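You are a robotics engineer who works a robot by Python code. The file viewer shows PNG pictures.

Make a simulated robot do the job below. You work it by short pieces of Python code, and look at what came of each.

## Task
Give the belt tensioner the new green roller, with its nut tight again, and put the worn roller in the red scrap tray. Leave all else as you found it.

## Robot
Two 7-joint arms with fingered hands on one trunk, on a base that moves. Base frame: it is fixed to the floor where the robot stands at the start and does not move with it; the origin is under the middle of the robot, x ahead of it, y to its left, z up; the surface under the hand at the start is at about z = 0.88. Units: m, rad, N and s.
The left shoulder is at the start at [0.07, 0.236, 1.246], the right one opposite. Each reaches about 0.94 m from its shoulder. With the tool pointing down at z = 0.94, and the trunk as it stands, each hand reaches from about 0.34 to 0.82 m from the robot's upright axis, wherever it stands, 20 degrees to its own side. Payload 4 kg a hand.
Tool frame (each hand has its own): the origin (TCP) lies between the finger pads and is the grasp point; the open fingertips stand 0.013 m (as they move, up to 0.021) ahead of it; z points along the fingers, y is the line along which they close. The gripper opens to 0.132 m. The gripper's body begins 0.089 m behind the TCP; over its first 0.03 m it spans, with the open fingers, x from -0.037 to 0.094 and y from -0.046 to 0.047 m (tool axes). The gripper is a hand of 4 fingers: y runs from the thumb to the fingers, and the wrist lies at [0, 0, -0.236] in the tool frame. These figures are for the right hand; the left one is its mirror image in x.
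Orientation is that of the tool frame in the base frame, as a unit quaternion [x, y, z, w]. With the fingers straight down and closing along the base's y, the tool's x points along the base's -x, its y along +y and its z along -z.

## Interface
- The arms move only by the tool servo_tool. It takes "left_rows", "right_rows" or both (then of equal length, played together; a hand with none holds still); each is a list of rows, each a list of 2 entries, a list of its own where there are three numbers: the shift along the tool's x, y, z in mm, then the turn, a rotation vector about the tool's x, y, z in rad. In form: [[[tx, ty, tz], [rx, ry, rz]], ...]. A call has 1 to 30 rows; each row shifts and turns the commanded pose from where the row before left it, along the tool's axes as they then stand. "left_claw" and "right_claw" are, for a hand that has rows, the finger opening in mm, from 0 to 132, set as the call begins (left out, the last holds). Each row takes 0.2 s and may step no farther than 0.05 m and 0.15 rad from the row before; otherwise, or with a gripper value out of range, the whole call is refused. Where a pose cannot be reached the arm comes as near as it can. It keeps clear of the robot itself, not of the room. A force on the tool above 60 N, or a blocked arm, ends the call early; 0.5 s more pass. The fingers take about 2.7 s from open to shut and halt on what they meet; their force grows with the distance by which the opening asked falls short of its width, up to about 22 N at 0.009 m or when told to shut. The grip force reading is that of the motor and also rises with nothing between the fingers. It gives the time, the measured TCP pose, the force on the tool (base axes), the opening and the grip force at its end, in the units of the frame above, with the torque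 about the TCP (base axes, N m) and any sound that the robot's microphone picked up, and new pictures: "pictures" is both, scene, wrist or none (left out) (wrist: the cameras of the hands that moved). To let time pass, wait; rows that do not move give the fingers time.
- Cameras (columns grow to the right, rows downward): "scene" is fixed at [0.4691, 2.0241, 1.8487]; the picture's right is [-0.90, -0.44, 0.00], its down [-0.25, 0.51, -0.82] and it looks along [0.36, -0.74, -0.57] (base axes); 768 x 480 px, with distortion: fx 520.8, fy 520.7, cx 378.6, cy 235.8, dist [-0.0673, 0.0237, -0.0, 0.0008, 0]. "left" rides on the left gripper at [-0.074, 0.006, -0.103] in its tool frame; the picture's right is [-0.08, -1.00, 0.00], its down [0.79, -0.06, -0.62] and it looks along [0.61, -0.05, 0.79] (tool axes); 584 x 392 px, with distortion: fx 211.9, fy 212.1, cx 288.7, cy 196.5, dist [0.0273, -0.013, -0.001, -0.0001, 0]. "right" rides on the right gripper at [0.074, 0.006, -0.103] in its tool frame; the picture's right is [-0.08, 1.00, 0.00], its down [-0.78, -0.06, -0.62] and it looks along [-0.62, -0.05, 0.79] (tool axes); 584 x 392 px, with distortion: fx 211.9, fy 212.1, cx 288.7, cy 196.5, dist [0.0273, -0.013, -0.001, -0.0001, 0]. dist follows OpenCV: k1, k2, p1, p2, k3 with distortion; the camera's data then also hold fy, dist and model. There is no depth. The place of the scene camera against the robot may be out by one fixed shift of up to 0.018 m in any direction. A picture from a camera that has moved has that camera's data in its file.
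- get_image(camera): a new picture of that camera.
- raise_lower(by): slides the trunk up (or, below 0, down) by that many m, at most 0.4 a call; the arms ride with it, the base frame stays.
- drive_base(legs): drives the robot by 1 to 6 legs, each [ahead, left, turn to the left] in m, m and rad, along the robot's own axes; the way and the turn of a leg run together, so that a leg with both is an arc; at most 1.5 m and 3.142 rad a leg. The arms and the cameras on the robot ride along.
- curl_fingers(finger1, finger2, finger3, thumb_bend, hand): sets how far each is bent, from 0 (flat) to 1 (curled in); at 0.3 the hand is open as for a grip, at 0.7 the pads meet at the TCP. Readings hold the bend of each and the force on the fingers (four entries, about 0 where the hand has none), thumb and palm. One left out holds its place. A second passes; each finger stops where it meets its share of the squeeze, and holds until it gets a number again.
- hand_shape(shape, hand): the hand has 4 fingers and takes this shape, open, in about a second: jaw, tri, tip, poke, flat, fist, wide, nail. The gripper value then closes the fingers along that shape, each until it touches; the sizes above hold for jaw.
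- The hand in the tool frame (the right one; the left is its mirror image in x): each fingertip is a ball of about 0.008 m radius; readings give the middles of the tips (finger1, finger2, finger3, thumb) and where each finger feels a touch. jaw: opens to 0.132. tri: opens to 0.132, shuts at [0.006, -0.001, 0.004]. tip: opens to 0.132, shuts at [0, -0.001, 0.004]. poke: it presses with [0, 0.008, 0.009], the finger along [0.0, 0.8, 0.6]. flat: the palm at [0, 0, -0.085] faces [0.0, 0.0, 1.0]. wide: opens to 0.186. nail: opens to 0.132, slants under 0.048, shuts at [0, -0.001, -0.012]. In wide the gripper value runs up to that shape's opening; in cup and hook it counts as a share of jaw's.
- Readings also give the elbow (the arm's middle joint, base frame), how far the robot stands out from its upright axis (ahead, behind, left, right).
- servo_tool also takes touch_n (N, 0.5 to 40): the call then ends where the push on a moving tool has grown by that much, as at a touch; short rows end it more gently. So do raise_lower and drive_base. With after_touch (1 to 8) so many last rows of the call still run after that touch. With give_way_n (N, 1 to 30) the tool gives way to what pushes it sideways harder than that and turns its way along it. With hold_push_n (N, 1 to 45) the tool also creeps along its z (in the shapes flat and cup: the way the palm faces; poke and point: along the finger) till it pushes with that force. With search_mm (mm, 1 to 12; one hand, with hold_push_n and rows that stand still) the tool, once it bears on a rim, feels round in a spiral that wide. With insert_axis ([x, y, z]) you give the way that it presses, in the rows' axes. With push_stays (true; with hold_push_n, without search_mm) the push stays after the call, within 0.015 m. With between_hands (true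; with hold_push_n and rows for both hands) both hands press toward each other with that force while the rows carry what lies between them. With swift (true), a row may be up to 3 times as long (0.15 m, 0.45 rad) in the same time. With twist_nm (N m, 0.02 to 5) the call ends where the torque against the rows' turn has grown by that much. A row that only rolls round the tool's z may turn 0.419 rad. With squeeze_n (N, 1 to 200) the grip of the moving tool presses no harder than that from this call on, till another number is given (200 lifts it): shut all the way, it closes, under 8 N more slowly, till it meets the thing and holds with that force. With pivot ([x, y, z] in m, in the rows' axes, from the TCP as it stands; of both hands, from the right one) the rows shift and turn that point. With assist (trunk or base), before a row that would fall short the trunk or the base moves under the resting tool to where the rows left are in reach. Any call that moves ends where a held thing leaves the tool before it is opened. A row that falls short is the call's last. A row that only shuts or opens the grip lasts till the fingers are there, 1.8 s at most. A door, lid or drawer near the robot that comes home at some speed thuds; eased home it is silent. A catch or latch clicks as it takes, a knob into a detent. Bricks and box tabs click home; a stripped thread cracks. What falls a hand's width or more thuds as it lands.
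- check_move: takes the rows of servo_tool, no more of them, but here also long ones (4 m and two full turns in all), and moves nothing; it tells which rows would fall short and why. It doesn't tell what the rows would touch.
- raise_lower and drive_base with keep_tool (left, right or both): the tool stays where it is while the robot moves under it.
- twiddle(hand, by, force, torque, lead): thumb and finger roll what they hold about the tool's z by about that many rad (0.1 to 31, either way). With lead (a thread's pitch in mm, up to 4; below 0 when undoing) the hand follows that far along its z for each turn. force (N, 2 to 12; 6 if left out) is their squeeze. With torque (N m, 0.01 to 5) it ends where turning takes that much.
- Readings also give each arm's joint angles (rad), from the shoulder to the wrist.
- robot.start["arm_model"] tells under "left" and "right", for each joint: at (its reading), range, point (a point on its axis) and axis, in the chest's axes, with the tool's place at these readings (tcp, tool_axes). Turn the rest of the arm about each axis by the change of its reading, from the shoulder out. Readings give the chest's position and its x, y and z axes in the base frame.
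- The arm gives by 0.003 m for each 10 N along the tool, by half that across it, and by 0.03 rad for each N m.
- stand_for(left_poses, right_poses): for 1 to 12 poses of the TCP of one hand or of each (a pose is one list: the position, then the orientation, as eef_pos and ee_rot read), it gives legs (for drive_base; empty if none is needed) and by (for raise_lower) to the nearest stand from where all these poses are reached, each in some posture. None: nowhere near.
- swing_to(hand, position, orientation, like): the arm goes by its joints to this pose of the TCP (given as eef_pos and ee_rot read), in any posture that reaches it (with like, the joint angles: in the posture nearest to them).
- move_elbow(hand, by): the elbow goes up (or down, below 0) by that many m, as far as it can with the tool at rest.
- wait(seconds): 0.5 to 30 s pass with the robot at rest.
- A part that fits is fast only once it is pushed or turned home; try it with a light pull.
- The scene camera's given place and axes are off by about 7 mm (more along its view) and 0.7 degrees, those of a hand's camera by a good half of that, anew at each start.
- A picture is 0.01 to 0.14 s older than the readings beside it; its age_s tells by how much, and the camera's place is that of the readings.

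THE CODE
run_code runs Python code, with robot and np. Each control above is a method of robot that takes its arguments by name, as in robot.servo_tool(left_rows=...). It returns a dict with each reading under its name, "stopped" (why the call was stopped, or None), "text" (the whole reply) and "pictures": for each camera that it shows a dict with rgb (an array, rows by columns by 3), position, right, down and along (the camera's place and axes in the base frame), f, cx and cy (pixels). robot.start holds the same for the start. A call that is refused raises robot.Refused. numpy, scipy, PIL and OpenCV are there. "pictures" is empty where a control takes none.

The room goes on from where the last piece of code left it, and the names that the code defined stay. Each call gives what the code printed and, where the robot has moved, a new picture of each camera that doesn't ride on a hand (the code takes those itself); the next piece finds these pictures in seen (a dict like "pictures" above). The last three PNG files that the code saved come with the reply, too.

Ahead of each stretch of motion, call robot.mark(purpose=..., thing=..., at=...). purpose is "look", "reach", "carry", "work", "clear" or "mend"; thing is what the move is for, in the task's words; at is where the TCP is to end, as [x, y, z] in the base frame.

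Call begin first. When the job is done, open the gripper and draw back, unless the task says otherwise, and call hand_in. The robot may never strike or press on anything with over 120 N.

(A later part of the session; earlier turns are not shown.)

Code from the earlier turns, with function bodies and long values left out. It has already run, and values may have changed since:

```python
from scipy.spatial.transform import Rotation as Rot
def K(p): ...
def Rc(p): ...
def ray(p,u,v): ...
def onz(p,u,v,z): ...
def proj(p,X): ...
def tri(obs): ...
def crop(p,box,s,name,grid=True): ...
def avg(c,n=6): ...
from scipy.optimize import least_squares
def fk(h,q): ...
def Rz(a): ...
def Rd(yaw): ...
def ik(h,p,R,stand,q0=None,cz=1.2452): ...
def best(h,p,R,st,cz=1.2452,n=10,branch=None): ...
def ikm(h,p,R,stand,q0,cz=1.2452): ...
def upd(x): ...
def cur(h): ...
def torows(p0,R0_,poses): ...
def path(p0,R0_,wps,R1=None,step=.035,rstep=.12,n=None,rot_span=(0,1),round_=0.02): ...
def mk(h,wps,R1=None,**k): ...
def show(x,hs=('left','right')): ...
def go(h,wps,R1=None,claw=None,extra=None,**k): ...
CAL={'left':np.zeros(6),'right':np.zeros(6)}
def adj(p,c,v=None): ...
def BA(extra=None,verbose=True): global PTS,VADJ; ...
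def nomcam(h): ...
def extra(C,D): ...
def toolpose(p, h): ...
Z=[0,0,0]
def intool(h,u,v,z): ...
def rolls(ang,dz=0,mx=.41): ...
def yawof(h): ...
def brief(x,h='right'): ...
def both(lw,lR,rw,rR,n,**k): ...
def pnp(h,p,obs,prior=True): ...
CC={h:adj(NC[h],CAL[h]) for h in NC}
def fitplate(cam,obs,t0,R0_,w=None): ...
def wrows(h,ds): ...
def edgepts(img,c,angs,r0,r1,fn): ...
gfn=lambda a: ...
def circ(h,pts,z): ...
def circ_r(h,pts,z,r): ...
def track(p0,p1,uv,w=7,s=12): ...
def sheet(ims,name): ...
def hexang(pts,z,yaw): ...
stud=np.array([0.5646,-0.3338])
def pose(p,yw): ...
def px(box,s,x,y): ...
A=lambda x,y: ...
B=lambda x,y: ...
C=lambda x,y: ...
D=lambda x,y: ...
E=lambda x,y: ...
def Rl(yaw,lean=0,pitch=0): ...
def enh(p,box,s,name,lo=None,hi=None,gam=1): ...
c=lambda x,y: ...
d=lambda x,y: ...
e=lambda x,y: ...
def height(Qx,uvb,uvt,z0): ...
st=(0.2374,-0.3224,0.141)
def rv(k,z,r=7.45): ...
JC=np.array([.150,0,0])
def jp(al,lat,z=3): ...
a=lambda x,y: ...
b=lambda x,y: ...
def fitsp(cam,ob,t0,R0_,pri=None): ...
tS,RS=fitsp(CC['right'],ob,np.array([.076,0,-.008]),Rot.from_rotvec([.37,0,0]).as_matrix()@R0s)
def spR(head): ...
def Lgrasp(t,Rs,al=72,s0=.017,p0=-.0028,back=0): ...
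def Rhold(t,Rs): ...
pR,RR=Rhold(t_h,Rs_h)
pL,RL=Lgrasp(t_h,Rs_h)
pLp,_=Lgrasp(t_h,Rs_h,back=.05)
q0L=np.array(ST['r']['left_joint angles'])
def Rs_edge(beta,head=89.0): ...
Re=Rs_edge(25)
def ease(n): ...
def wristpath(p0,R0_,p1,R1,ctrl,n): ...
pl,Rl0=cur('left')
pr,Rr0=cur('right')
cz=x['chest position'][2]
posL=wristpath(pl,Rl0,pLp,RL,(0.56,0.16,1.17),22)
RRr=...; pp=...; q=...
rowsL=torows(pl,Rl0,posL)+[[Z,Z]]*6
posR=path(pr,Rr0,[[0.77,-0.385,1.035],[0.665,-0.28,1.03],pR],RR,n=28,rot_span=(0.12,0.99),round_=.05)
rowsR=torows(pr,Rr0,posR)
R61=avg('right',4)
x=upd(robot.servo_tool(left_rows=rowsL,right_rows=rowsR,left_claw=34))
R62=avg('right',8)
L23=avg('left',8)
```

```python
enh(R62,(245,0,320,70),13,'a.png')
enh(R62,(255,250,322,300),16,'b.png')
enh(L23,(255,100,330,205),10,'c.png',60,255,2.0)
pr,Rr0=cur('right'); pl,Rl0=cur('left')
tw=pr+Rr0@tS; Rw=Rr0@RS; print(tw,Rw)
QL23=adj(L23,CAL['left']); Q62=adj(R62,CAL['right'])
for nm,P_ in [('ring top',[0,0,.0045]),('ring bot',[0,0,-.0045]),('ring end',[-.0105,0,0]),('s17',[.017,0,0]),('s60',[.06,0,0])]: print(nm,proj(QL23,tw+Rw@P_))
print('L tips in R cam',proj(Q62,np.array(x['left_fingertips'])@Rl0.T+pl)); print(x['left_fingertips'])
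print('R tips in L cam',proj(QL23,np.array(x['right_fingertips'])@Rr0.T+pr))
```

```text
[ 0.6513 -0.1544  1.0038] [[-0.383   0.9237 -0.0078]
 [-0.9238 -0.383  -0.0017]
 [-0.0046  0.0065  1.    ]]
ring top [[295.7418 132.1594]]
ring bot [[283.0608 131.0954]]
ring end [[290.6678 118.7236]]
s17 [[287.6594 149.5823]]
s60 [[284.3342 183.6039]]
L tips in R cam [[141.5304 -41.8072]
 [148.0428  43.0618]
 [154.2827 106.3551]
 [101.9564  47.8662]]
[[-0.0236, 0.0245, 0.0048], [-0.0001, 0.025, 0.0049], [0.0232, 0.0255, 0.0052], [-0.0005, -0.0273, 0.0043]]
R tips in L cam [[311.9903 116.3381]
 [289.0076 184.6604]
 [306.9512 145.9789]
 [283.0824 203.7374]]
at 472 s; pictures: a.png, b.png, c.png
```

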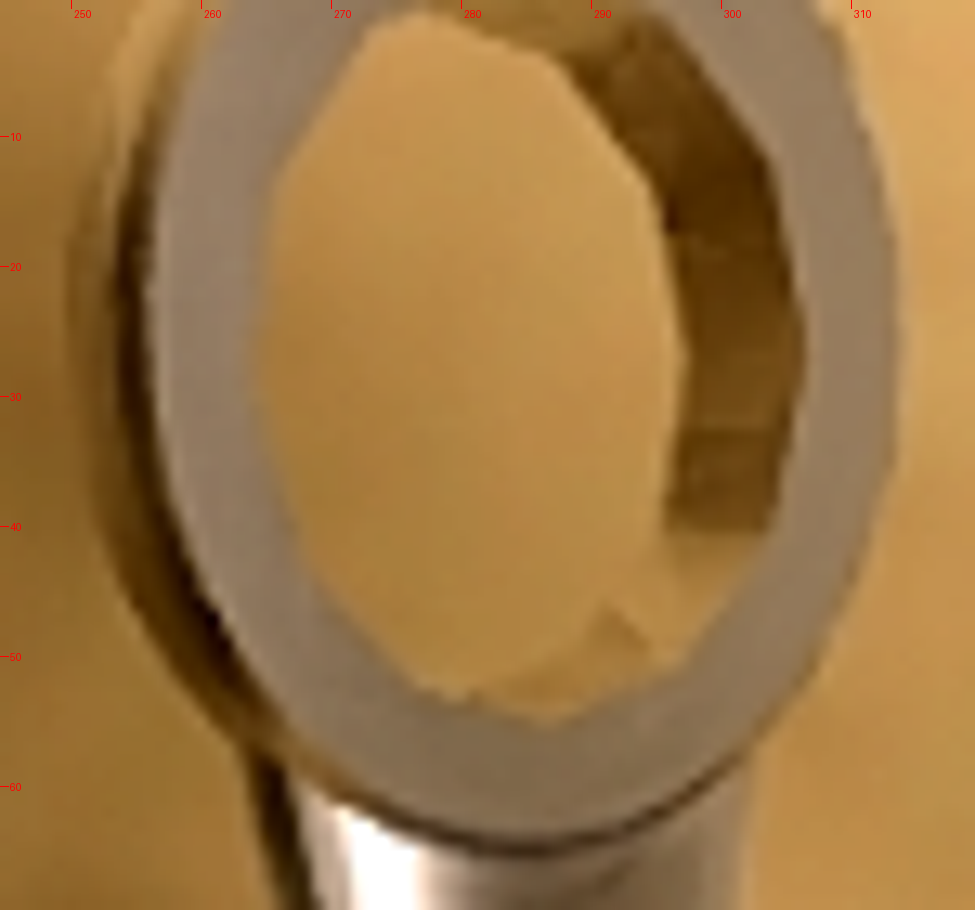

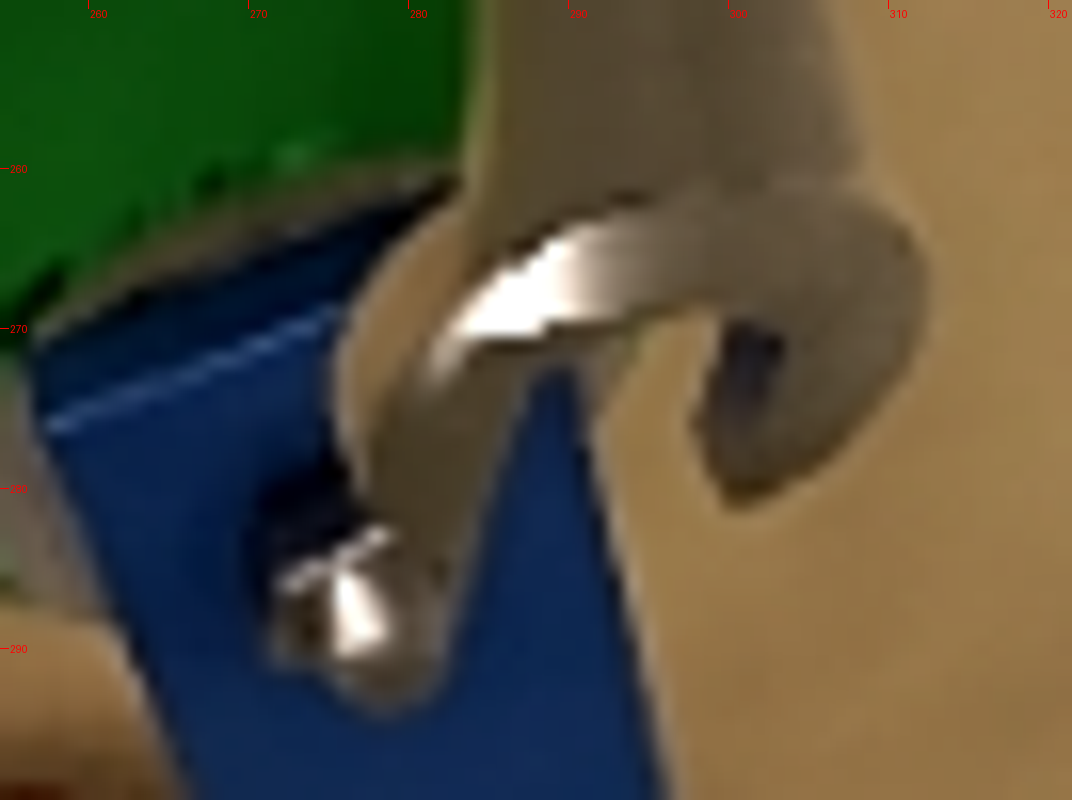

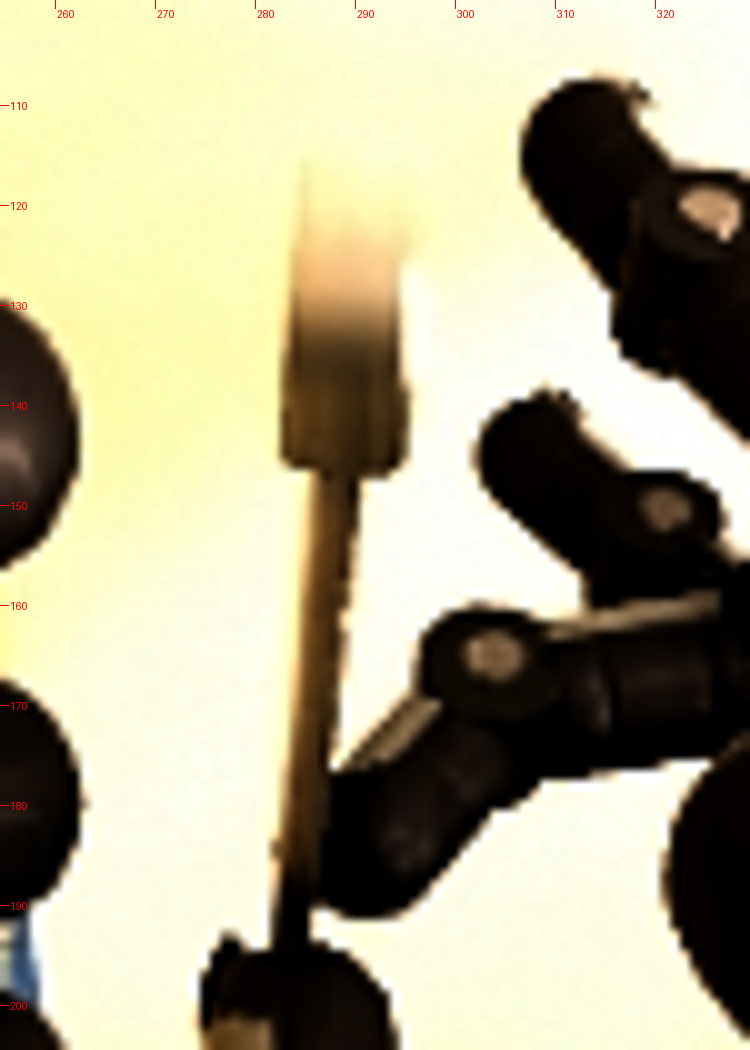

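```python
pL,RL=Lgrasp(tw,Rw,s0=.018,p0=-.0018); print(pL)
rows=mk('left',[pL],RL,n=5); c=robot.check_move(left_rows=rows); print(c['text'])
if 'every row' in c['text']:
    robot.mark(purpose="reach",thing="spanner",at=[float(v) for v in pL])
    x=upd(robot.servo_tool(left_rows=rows,left_claw=26)); show(x)
    R63=avg('right',8); L24=avg('left',8); crop(R63,(130,0,400,230),4,'a.png'); crop(L24,(200,100,400,280),5,'b.png')
```

```text
[ 0.6427 -0.1688  1.0027]
every row is in reach
left fingertips at the last pose, as now bent (base frame): [[0.662, -0.155, 0.977], [0.647, -0.172, 0.977], [0.632, -0.19, 0.976], [0.646, -0.172, 1.029]]
t 473.3 stopped: None
left [0.6439, -0.169, 1.0019] yaw 49.3 z [ 0.7575 -0.6528  0.0054] F [-0.6, 0.0, -0.1] T [0.0, 0.0, 0.01] w 0.0272 gf 0.0 ff [0.0, 0.0, 0.0, 0.0, 0.0, 0.1] q [0.773, 1.073, -2.049, 2.093, 0.897, 0.162, -2.419]
right [0.6266, -0.223, 0.9972] yaw -110.5 z [ 0.3072 -0.1273 -0.9431] F [-0.2, 0.2, -0.9] T [0.02, 0.02, 0.0] w 0.0059 gf 5.2 ff [0.0, 8.1, 0.0, 0.0, 3.8, 0.0] q [2.009, -0.257, -2.082, 1.969, -1.152, 0.023, -2.065]
  > right_touch: [-, [-0.0007, 0.0049, -0.0051], -, [-0.0004, -0.0072, -0.0099]]
  > left joints allow a turn about the tool's z of: [0.524, -5.411]
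at 473 s; pictures: scene, a.png, b.png
```

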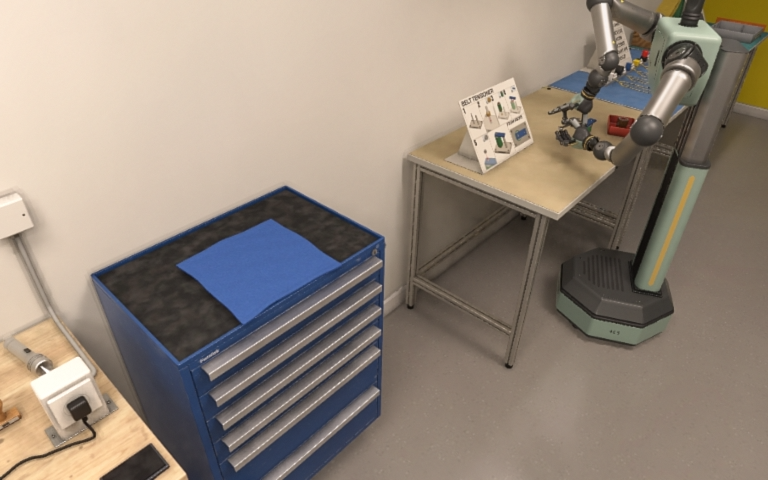

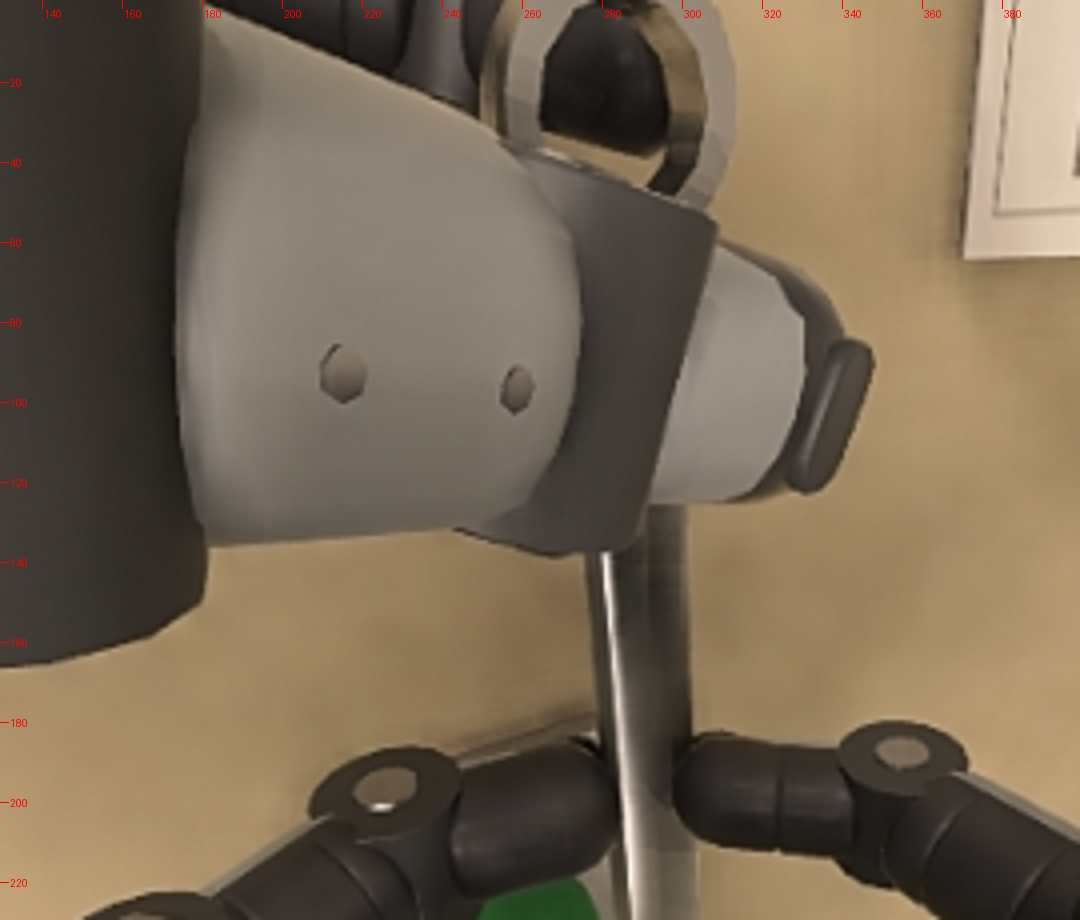

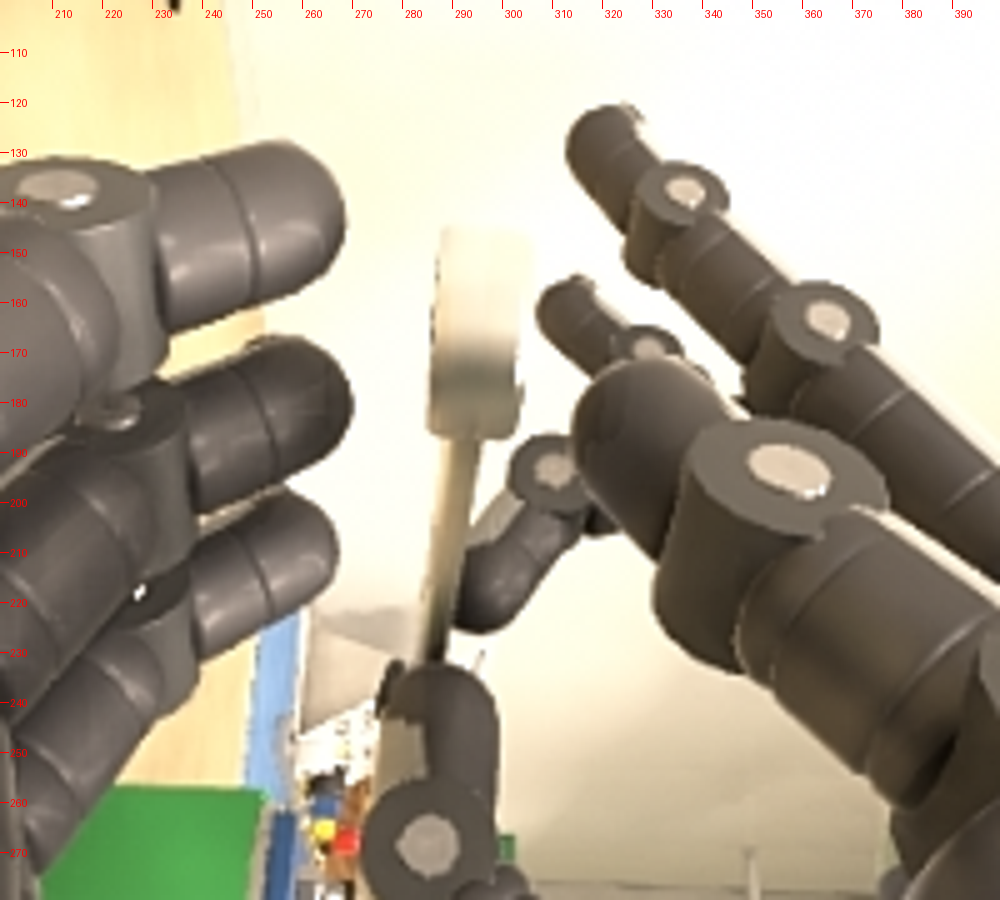

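```python
pr,Rr0=cur('right'); pl,Rl0=cur('left')
tw=pr+Rr0@tS; Rw=Rr0@RS
print('ring in L by readings',Rl0.T@(tw-pl),'axis',Rl0.T@Rw[:,0])
o,d1=ray(CC['left'],296,144.7); o,d2=ray(CC['left'],293.5,187); d1/=np.linalg.norm(d1); d2/=np.linalg.norm(d2)
half=np.arccos(d1@d2)/2; dm=(d1+d2)/np.linalg.norm(d1+d2); print('by L cam',o+dm*.0105/np.sin(half),np.degrees(half))
Q63=adj(R63,CAL['right'])
tips=np.array(x['left_fingertips']); print(tips)
print('pred tips in R',proj(Q63,tips@Rl0.T+pl))
print('tips in spanner frame (s,-p,h)',((tips@Rl0.T+pl)-tw)@Rw*1000)
# thumb nail seen by R cam
print('nail pred',proj(Q63,pl+Rl0@(tips[3]+[0,-.0014,.0108])))
print('R thumb pred in L',proj(adj(L24,CAL['left']),np.array(x['right_fingertips'])@Rr0.T+pr))
```

```text
ring in L by readings [-0.0166 -0.0022 -0.0045] axis [ 0.9494 -0.0047  0.314 ]
by L cam [-0.0172 -0.     -0.005 ] 5.571126028748178
[[-0.0238  0.0226  0.0047]
 [-0.0002  0.0193  0.0048]
 [ 0.0233  0.0222  0.005 ]
 [-0.0006 -0.022   0.0028]]
pred tips in R [[282.5584  12.5038]
 [272.8883  76.1446]
 [262.4276 124.0376]
 [301.9175  92.8046]]
tips in spanner frame (s,-p,h) [[ -4.0376  10.9738 -24.8203]
 [ 18.4156   3.6561 -21.632 ]
 [ 40.7761  -3.5301 -24.6433]
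 [ 17.6023   1.8484  19.6708]]
nail pred [[331.5819 100.8474]]
R thumb pred in L [[320.3596 132.277 ]
 [293.3782 219.6942]
 [313.2529 164.233 ]
 [286.3669 246.5832]]
at 473 s; pictures: none, as the robot has not moved
```

```python
x=upd(robot.servo_tool(left_rows=[[[0,0,-1.8],Z],[Z,Z]],left_claw=0,squeeze_n=7.5)); brief(x,'left'); brief(x)
x=upd(robot.wait(seconds=0.6)); brief(x,'left'); brief(x); print(x['left_fingertips'])
R64=avg('right',6); L25=avg('left',6); crop(R64,(130,0,400,300),3,'a.png'); crop(L25,(200,100,400,280),5,'b.png')
```

```text
474.2 None [0.6422, -0.1669, 1.0036] yaw 50 F [-0.3, 0.8, -0.8] Tz 0.01 w 0.0121 [0.1, 0.0, 0.0, 0.1, 0.1, 0.0] None []
474.2 None [0.6266, -0.223, 0.9972] yaw -110 F [0.2, -0.1, -1.2] Tz 0.01 w 0.0059 [0.1, 8.1, 0.0, 0.1, 3.8, 0.0] [None, [-0.0004, 0.0046, -0.0052], None, [-0.0003, -0.0067, -0.0098]] []
474.9 None [0.6421, -0.1669, 1.0033] yaw 50 F [-0.4, 0.3, 0.5] Tz 0.0 w 0.0023 [0.2, 0.8, 0.8, 0.0, 1.4, 0.0] [None, [-0.0002, -0.0004, 0.0048], [0.0234, 0.0003, 0.007], [-0.0027, -0.0048, 0.0036]] []
474.9 None [0.6267, -0.2231, 0.9973] yaw -110 F [-0.8, -1.2, 0.1] Tz 0.0 w 0.0059 [0.0, 9.6, 0.0, 0.0, 3.7, 0.0] [None, [-0.0008, 0.0057, -0.0053], None, [-0.0003, -0.0071, -0.0107]] []
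[[-0.0231, 0.0102, 0.0053], [0.0007, 0.0068, 0.0052], [0.0225, 0.0077, 0.0062], [-0.0001, -0.0126, 0.0043]]
at 475 s; pictures: scene, a.png, b.png
```

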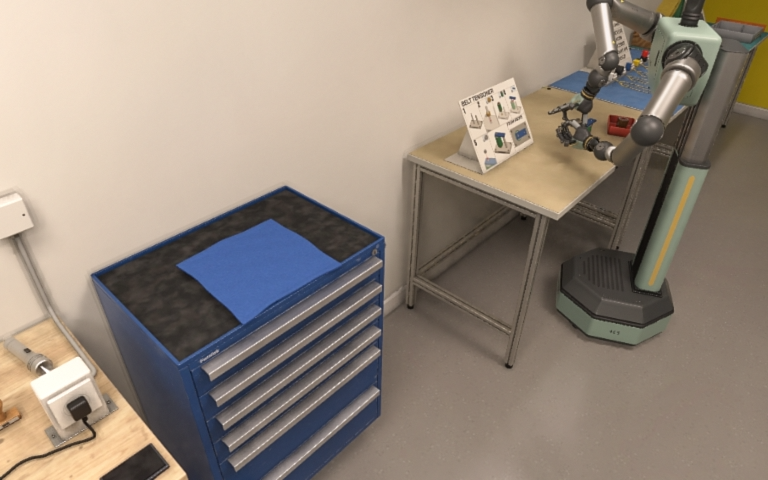

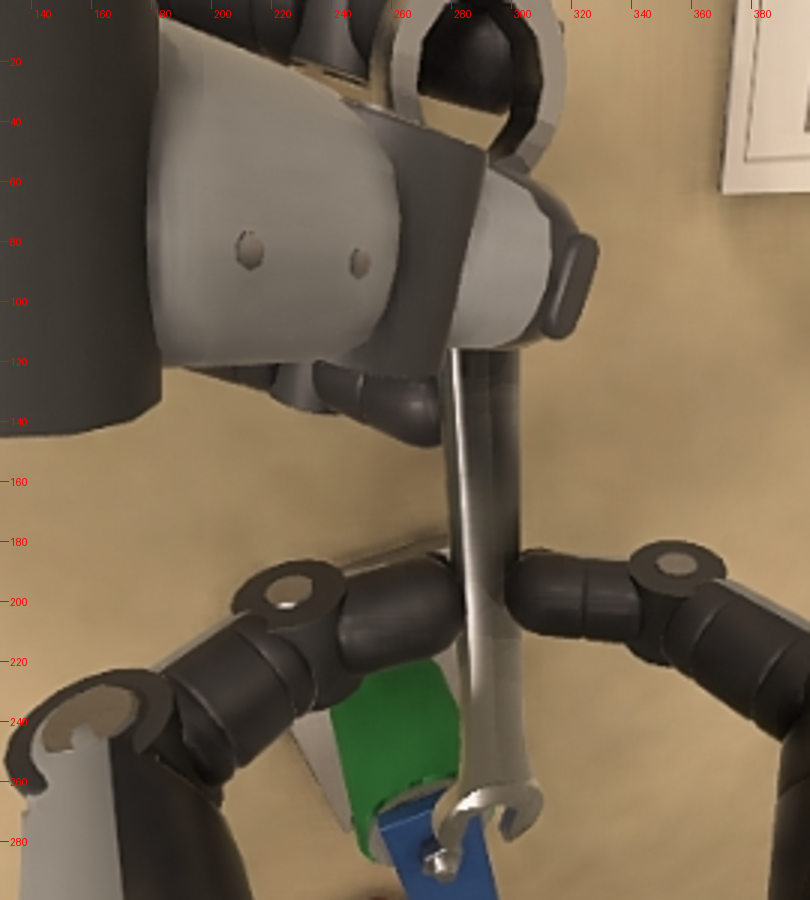

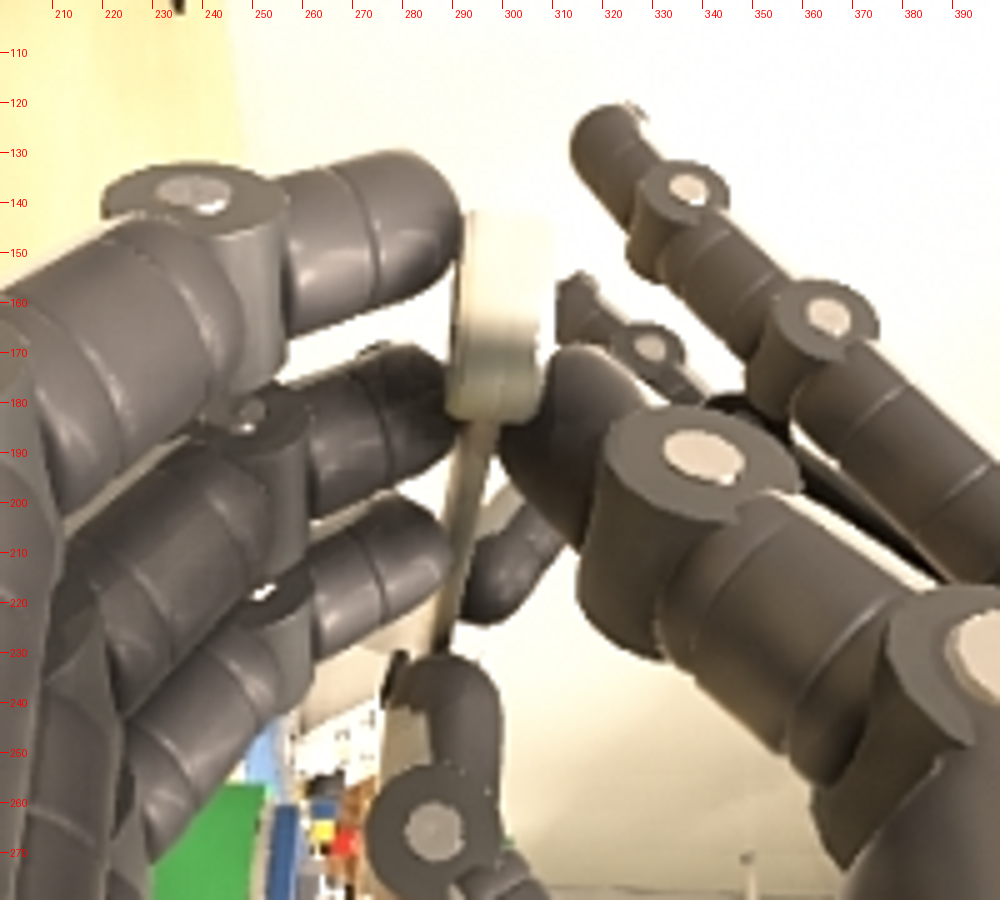

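```python
x=upd(robot.servo_tool(left_rows=[[Z,Z]]*5,squeeze_n=18)); brief(x,'left'); brief(x); print(x['left_fingertips'],x['left_gripper_force'])
R65=avg('right',6); L26=avg('left',6); crop(R65,(130,0,400,300),3,'a.png'); crop(L26,(200,100,400,280),5,'b.png')
```

```text
476.2 None [0.6422, -0.167, 1.0034] yaw 50 F [0.1, -0.6, -0.3] Tz -0.01 w 0.0009 [4.7, 6.7, 4.5, 0.0, 15.8, 0.1] [[-0.0228, 0.0022, 0.0056], [0.0003, 0.0011, 0.0047], [0.0221, 0.0009, 0.007], [-0.0008, -0.0033, 0.0042]] []
476.2 None [0.6266, -0.2229, 0.9974] yaw -110 F [0.3, 0.8, 0.2] Tz 0.03 w 0.006 [0.0, 9.2, 0.0, 0.0, 3.8, 0.0] [None, [-0.0011, 0.0054, -0.005], None, [-0.0002, -0.0073, -0.0101]] []
[[-0.023, 0.0077, 0.0051], [-0.0003, 0.0057, 0.0058], [0.0232, 0.0058, 0.0056], [0.0003, -0.0101, 0.003]] 18.6
at 476 s; pictures: scene, a.png, b.png
```

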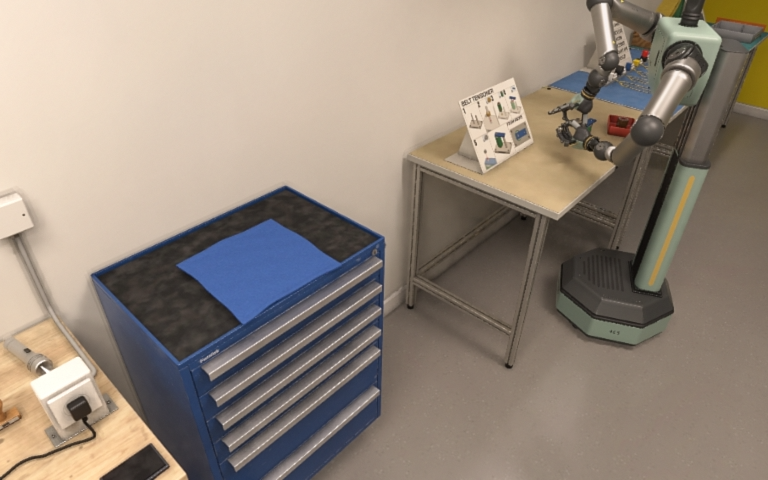

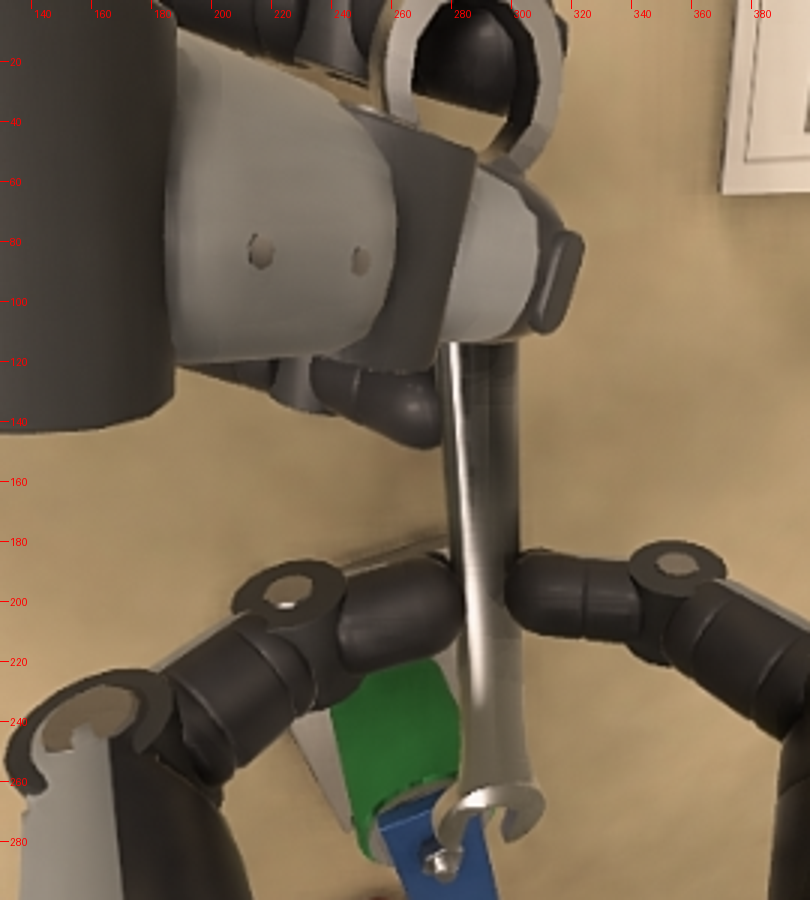

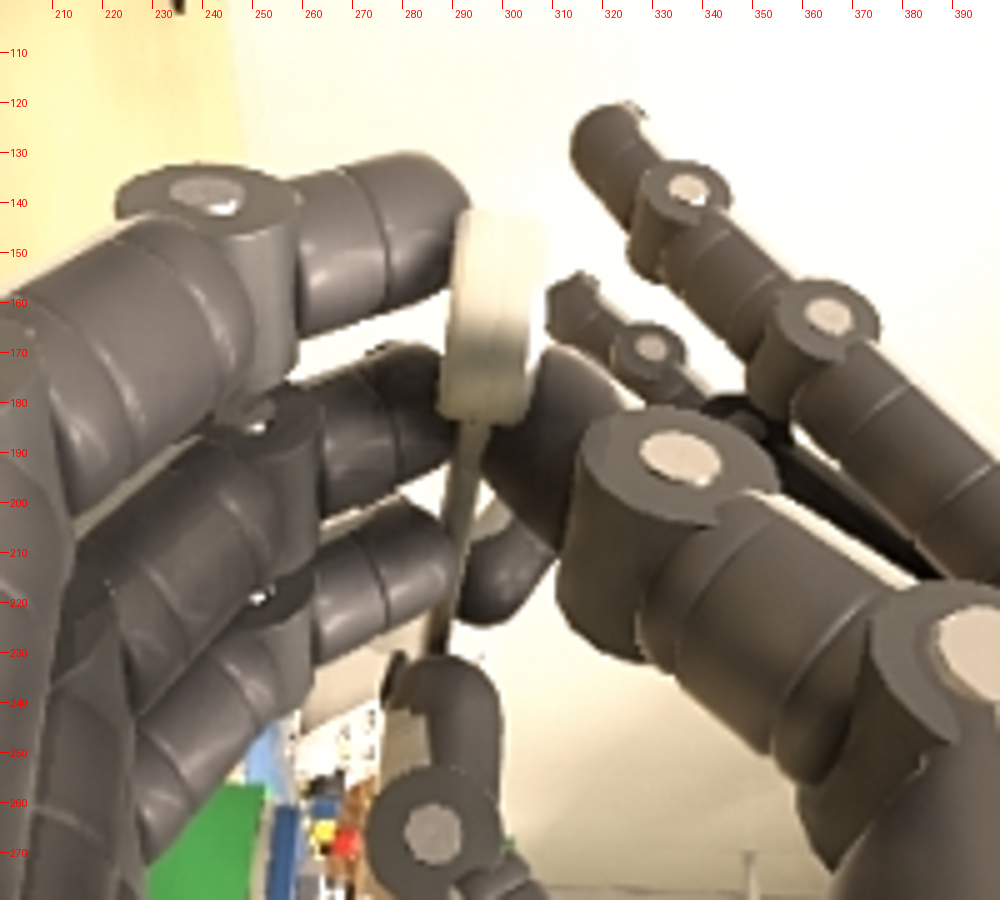

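```python
robot.mark(purpose="clear",thing="spanner",at=[0.612,-0.258,1.03])
pr,Rr0=cur('right')
rows=[[Z,Z]]+torows(pr,Rr0,path(pr,Rr0,[pr+[0,0,.026],[0.612,-0.258,1.03]],Rl(249,-0.15),n=6,rot_span=(0.35,1),round_=.012))
print(robot.check_move(right_rows=rows)['text'])
x=upd(robot.servo_tool(right_rows=rows,right_claw=36)); brief(x,'left'); brief(x); print(x['left_fingertips'],x['left_gripper_force'])
R66=avg('right',10); L27=avg('left',10); crop(R66,(170,0,430,300),4,'a.png'); crop(L27,(200,100,400,300),5,'b.png')
```

```text
every row is in reach
right fingertips at the last pose, as now bent (base frame): [[0.707, -0.27, 1.047], [0.621, -0.262, 1.041], [0.69, -0.313, 1.048], [0.599, -0.253, 1.039]]
480.3 None [0.6423, -0.1669, 1.0034] yaw 50 F [-0.5, -0.7, 0.1] Tz 0.01 w 0.0009 [4.4, 7.9, 4.3, 0.0, 16.5, 0.1] [[-0.0234, 0.0018, 0.0037], [0.0001, 0.0015, 0.0057], [0.0218, 0.0008, 0.0068], [-0.0009, -0.0032, 0.0041]] []
480.3 None [0.6145, -0.2608, 1.03] yaw -111 F [-0.3, -0.1, -1.2] Tz -0.02 w 0.0364 [0.0, 0.1, 0.0, 0.1, 0.1, 0.0] None []
[[-0.0231, 0.0088, 0.0041], [-0.0003, 0.0057, 0.0058], [0.0238, 0.0071, 0.0045], [0.0003, -0.0101, 0.003]] 18.4
at 480 s; pictures: scene, a.png, b.png
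```

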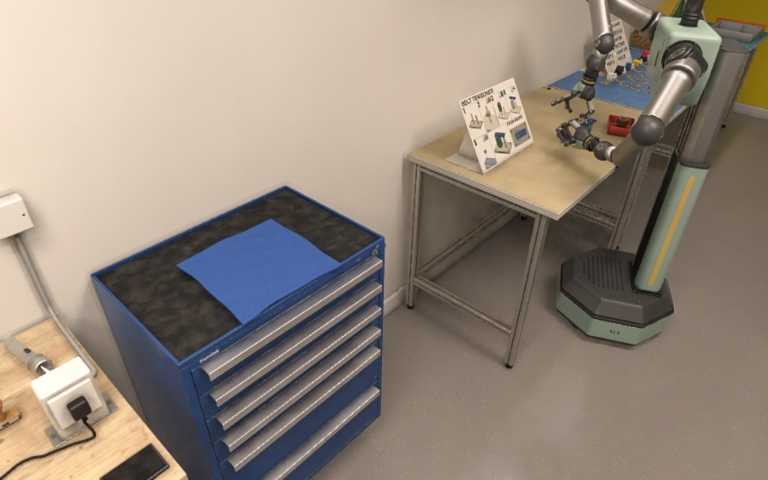

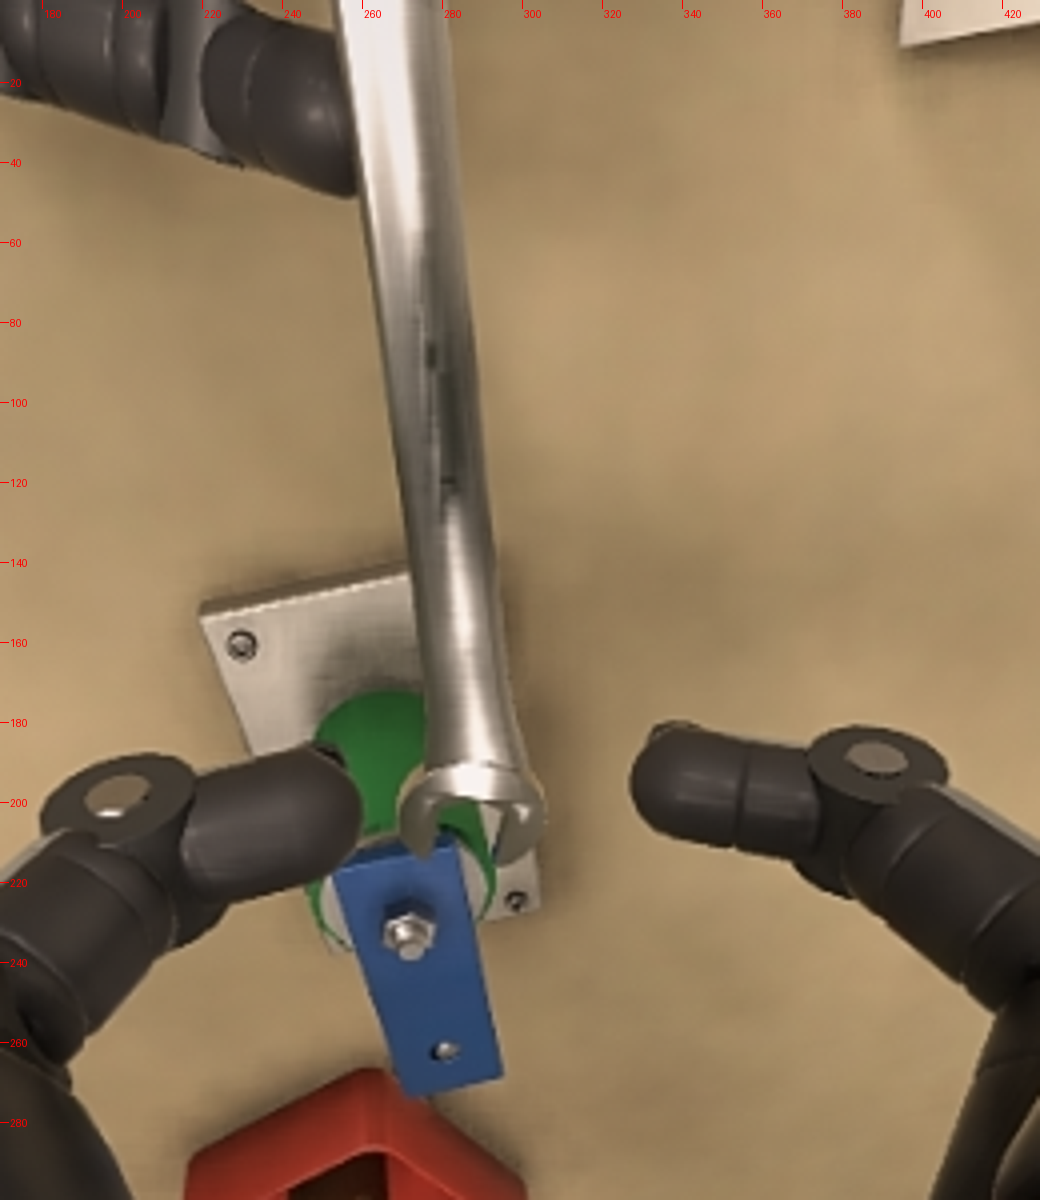

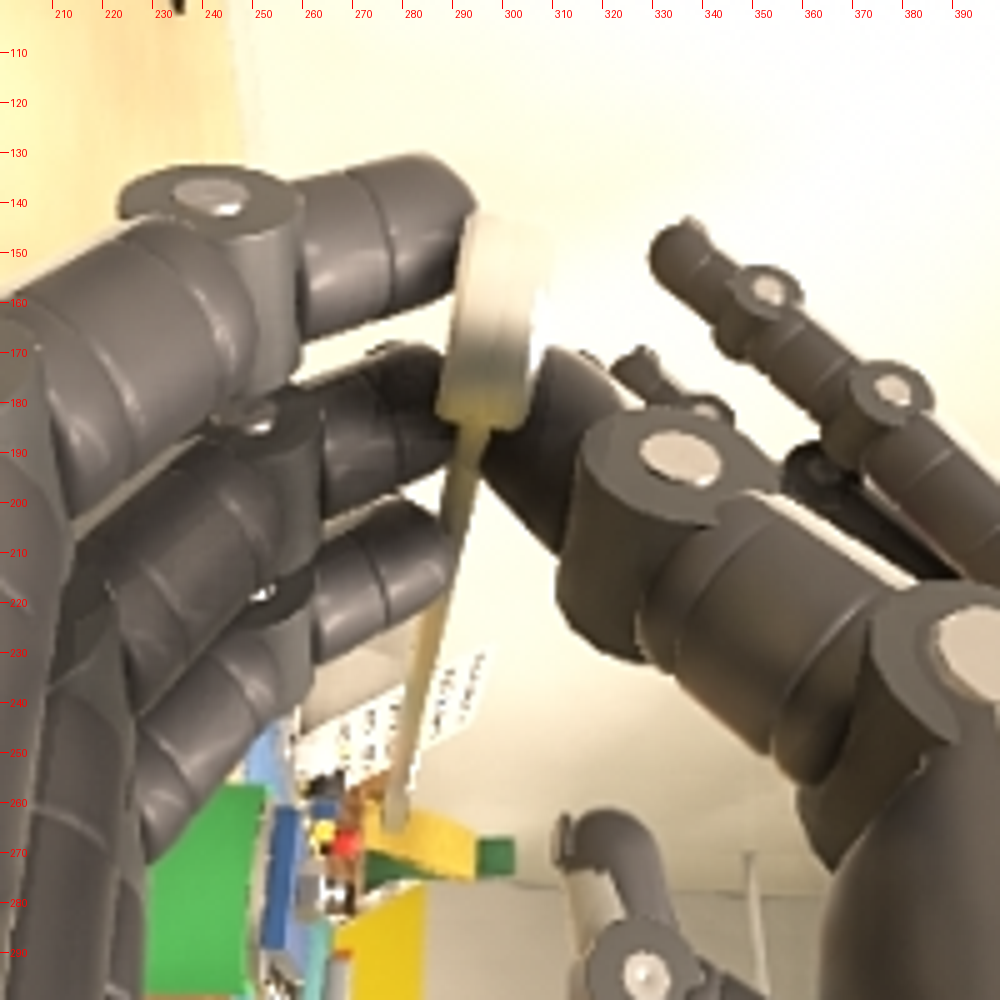

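```python
enh(R66,(245,180,315,280),11,'a.png',0,230,.8)
enh(L27,(255,235,300,290),18,'b.png',60,255,1.5)
enh(L27,(275,135,320,200),16,'c.png',100,255,3)
Q66=adj(R66,CAL['right'])
for k in ['sNL','cNL','sFR','cFR','pin','stud','pNL','pFR','pNR']: print(k,proj(Q66,PTS[k]))
```

```text
sNL [[229.6412 162.2916]]
cNL [[218.3994 155.3415]]
sFR [[298.7576 225.68  ]]
cFR [[305.2437 227.2693]]
pin [[280.9137 263.4487]]
stud [[271.7016 238.5709]]
pNL [[250.1145 218.6653]]
pFR [[296.2375 269.3844]]
pNR [[271.6372 275.143 ]]
at 480 s; pictures: a.png, b.png, c.png
```

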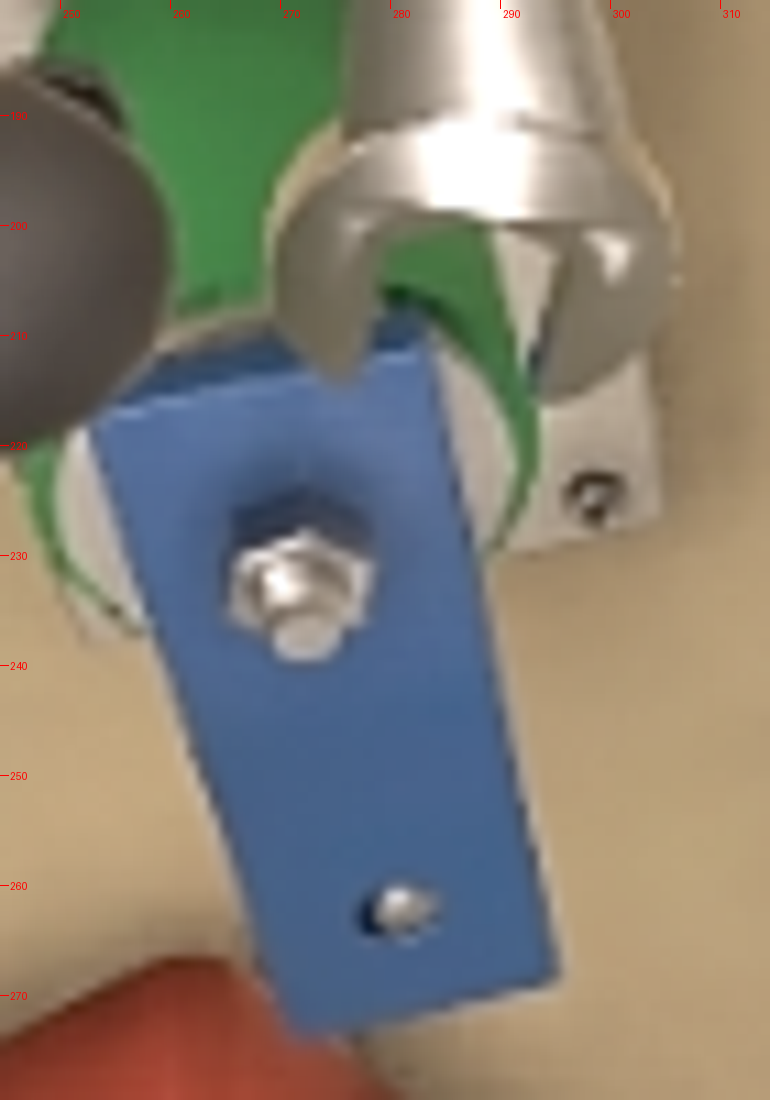

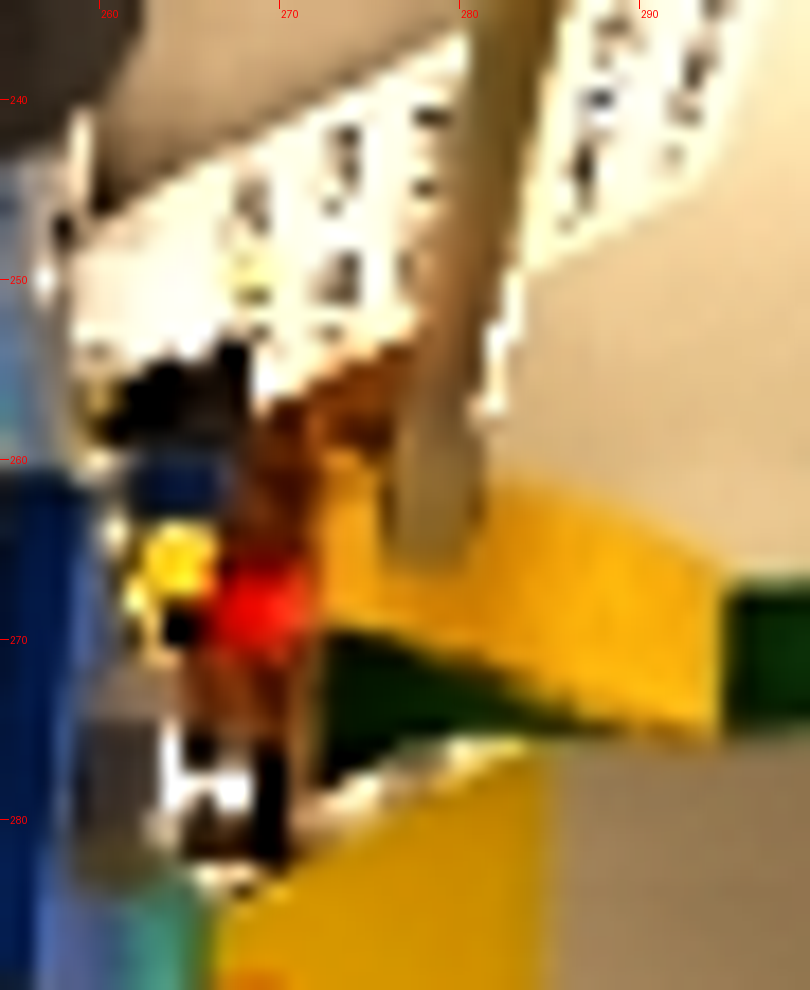

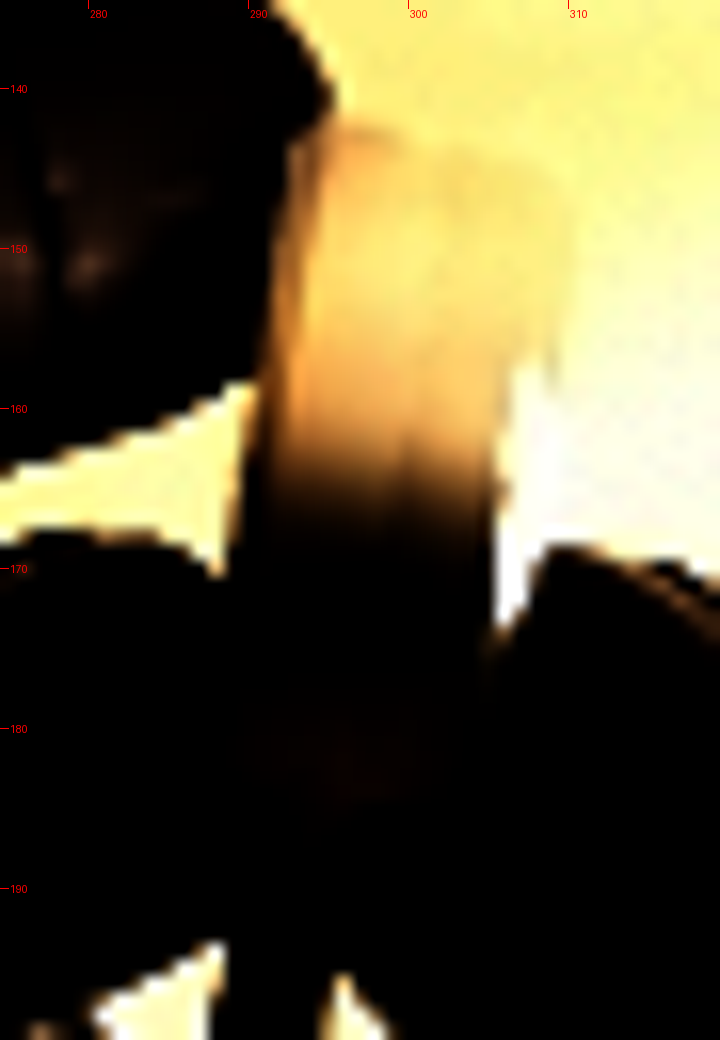

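```python
a=lambda x,y:px((245,180),11,x,y); g=lambda x,y:px((170,0),4,x,y)
Q66=pnp('right',R66,{'stud':a(305,640),'pin':a(402,908),'pFR':a(562,975),'pNR':a(293,1037),'sFR':a(597,498),'cFR':a(662,515),'sNL':g(242,645),'cNL':g(202,618)})
pl,Rl0=cur('left')
def linedist(cam,t,Rr,uv,s0=0.0,s1=0.15):
    L_=proj(cam,np.array([[s,0,0] for s in np.linspace(s0,s1,60)])@Rr.T+t); i=np.argmin(np.linalg.norm(L_-uv,axis=1)); i=min(max(i,1),58)
    d_=L_[i+1]-L_[i-1]; d_/=np.linalg.norm(d_); return d_[0]*(uv[1]-L_[i][1])-d_[1]*(uv[0]-L_[i][0])
obR=[(jp(-3.75,-6.95),a(385,232)),(jp(9.3,-7.1),a(340,388)),(jp(-3.75,6.95),a(578,232)),(jp(9.3,7.1),a(533,400))]
t0=Rl0.T@(tw-pl); R0_=Rl0.T@Rw
def f(v):
    t=t0+v[:3]; Rr=Rot.from_rotvec(v[3:6]).as_matrix()@R0_; tW=pl+v[6:9]+Rl0@t; RW=Rl0@Rr
    r=list(((proj(Q66,np.array([o[0] for o in obR])@RW.T+tW)-np.array([o[1] for o in obR]))/.7).ravel())
    r+=[linedist(Q66,tW,RW,np.array(g(*uv)))/.6 for uv in [(398,100),(434.5,400),(466,700)]]
    r+=list((proj(CC['left'],t)[0]-np.array([298.2,163.5]))/.5)
    r+=[linedist(CC['left'],t,Rr,np.array(uv))/.4 for uv in [(291.5,196),(282.7,238),(280,251)]]
    r+=list((proj(CC['left'],t+Rr@jp(7.5,-10,0))[0]-np.array([278.2,266]))/np.array([.4,1.]))
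    r+=[((Rr.T@(CC['left']['position']-t))[2]+.008)/.002]
    r+=list((t-np.array([-.017,-.001,-.0030]))/np.array([.001,.002,.001]))+list(v[6:9]/.001)
    return np.array(r)
s=least_squares(f,np.zeros(9),x_scale=[1e-3]*3+[1e-2]*3+[1e-3]*3); print(s.fun.round(1))
tL=t0+s.x[:3]; RLs=Rot.from_rotvec(s.x[3:6]).as_matrix()@R0_; off=s.x[6:9]
RW=Rl0@RLs; tW=pl+off+Rl0@tL
print('in L',tL,'\n',RLs,'off',off); print('world ring',tW,'jaw',tW+RW@JC,'head',np.degrees(np.arctan2(RW[1,0],RW[0,0]))%360,'pitch',np.degrees(np.arcsin(RW[2,0])),'roll(Y up)',np.degrees(np.arcsin(RW[2,1])))
for uv in [(303,530),(372,562),(365,625),(232,560),(230,620)]:
    X=onz(Q66,*a(*uv),.9815)[:2]-stud; print(np.linalg.norm(X)*1000,np.degrees(np.arctan2(X[1],X[0]))%60)
```

```text
pnp [-0.0006  0.0001  0.0012 -0.001   0.0022  0.0029] res 1.0409883257146362
[ 0.3  0.8  2.1 -2.  -0.1  2.8  1.2 -1.9  1.1 -1.9 -2.7 -0.  -0.1 -0.2  0.1  0.1  0.2 -0.6 -0.2 -0.4 -0.4  0.8  2.  -0.2  0.3]
in L [-0.0174 -0.0018 -0.0022] 
 [[ 0.9439 -0.3281  0.037 ]
 [ 0.0266 -0.036  -0.999 ]
 [ 0.3291  0.944  -0.0252]] off [ 0.002  -0.0002  0.0003]
world ring [ 0.6539 -0.1525  1.0057] jaw [ 0.5995 -0.2922  1.0011] head 248.73679168685837 pitch -1.7627059518216288 roll(Y up) 2.515776115721364
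7.013854441680198 56.45636945861814
7.36569393909653 48.90773604553185
9.00237562968663 48.1848937132758
6.982027460343488 58.439894504105524
7.364730668379842 5.010658688119804
at 480 s; pictures: none, as the robot has not moved
```

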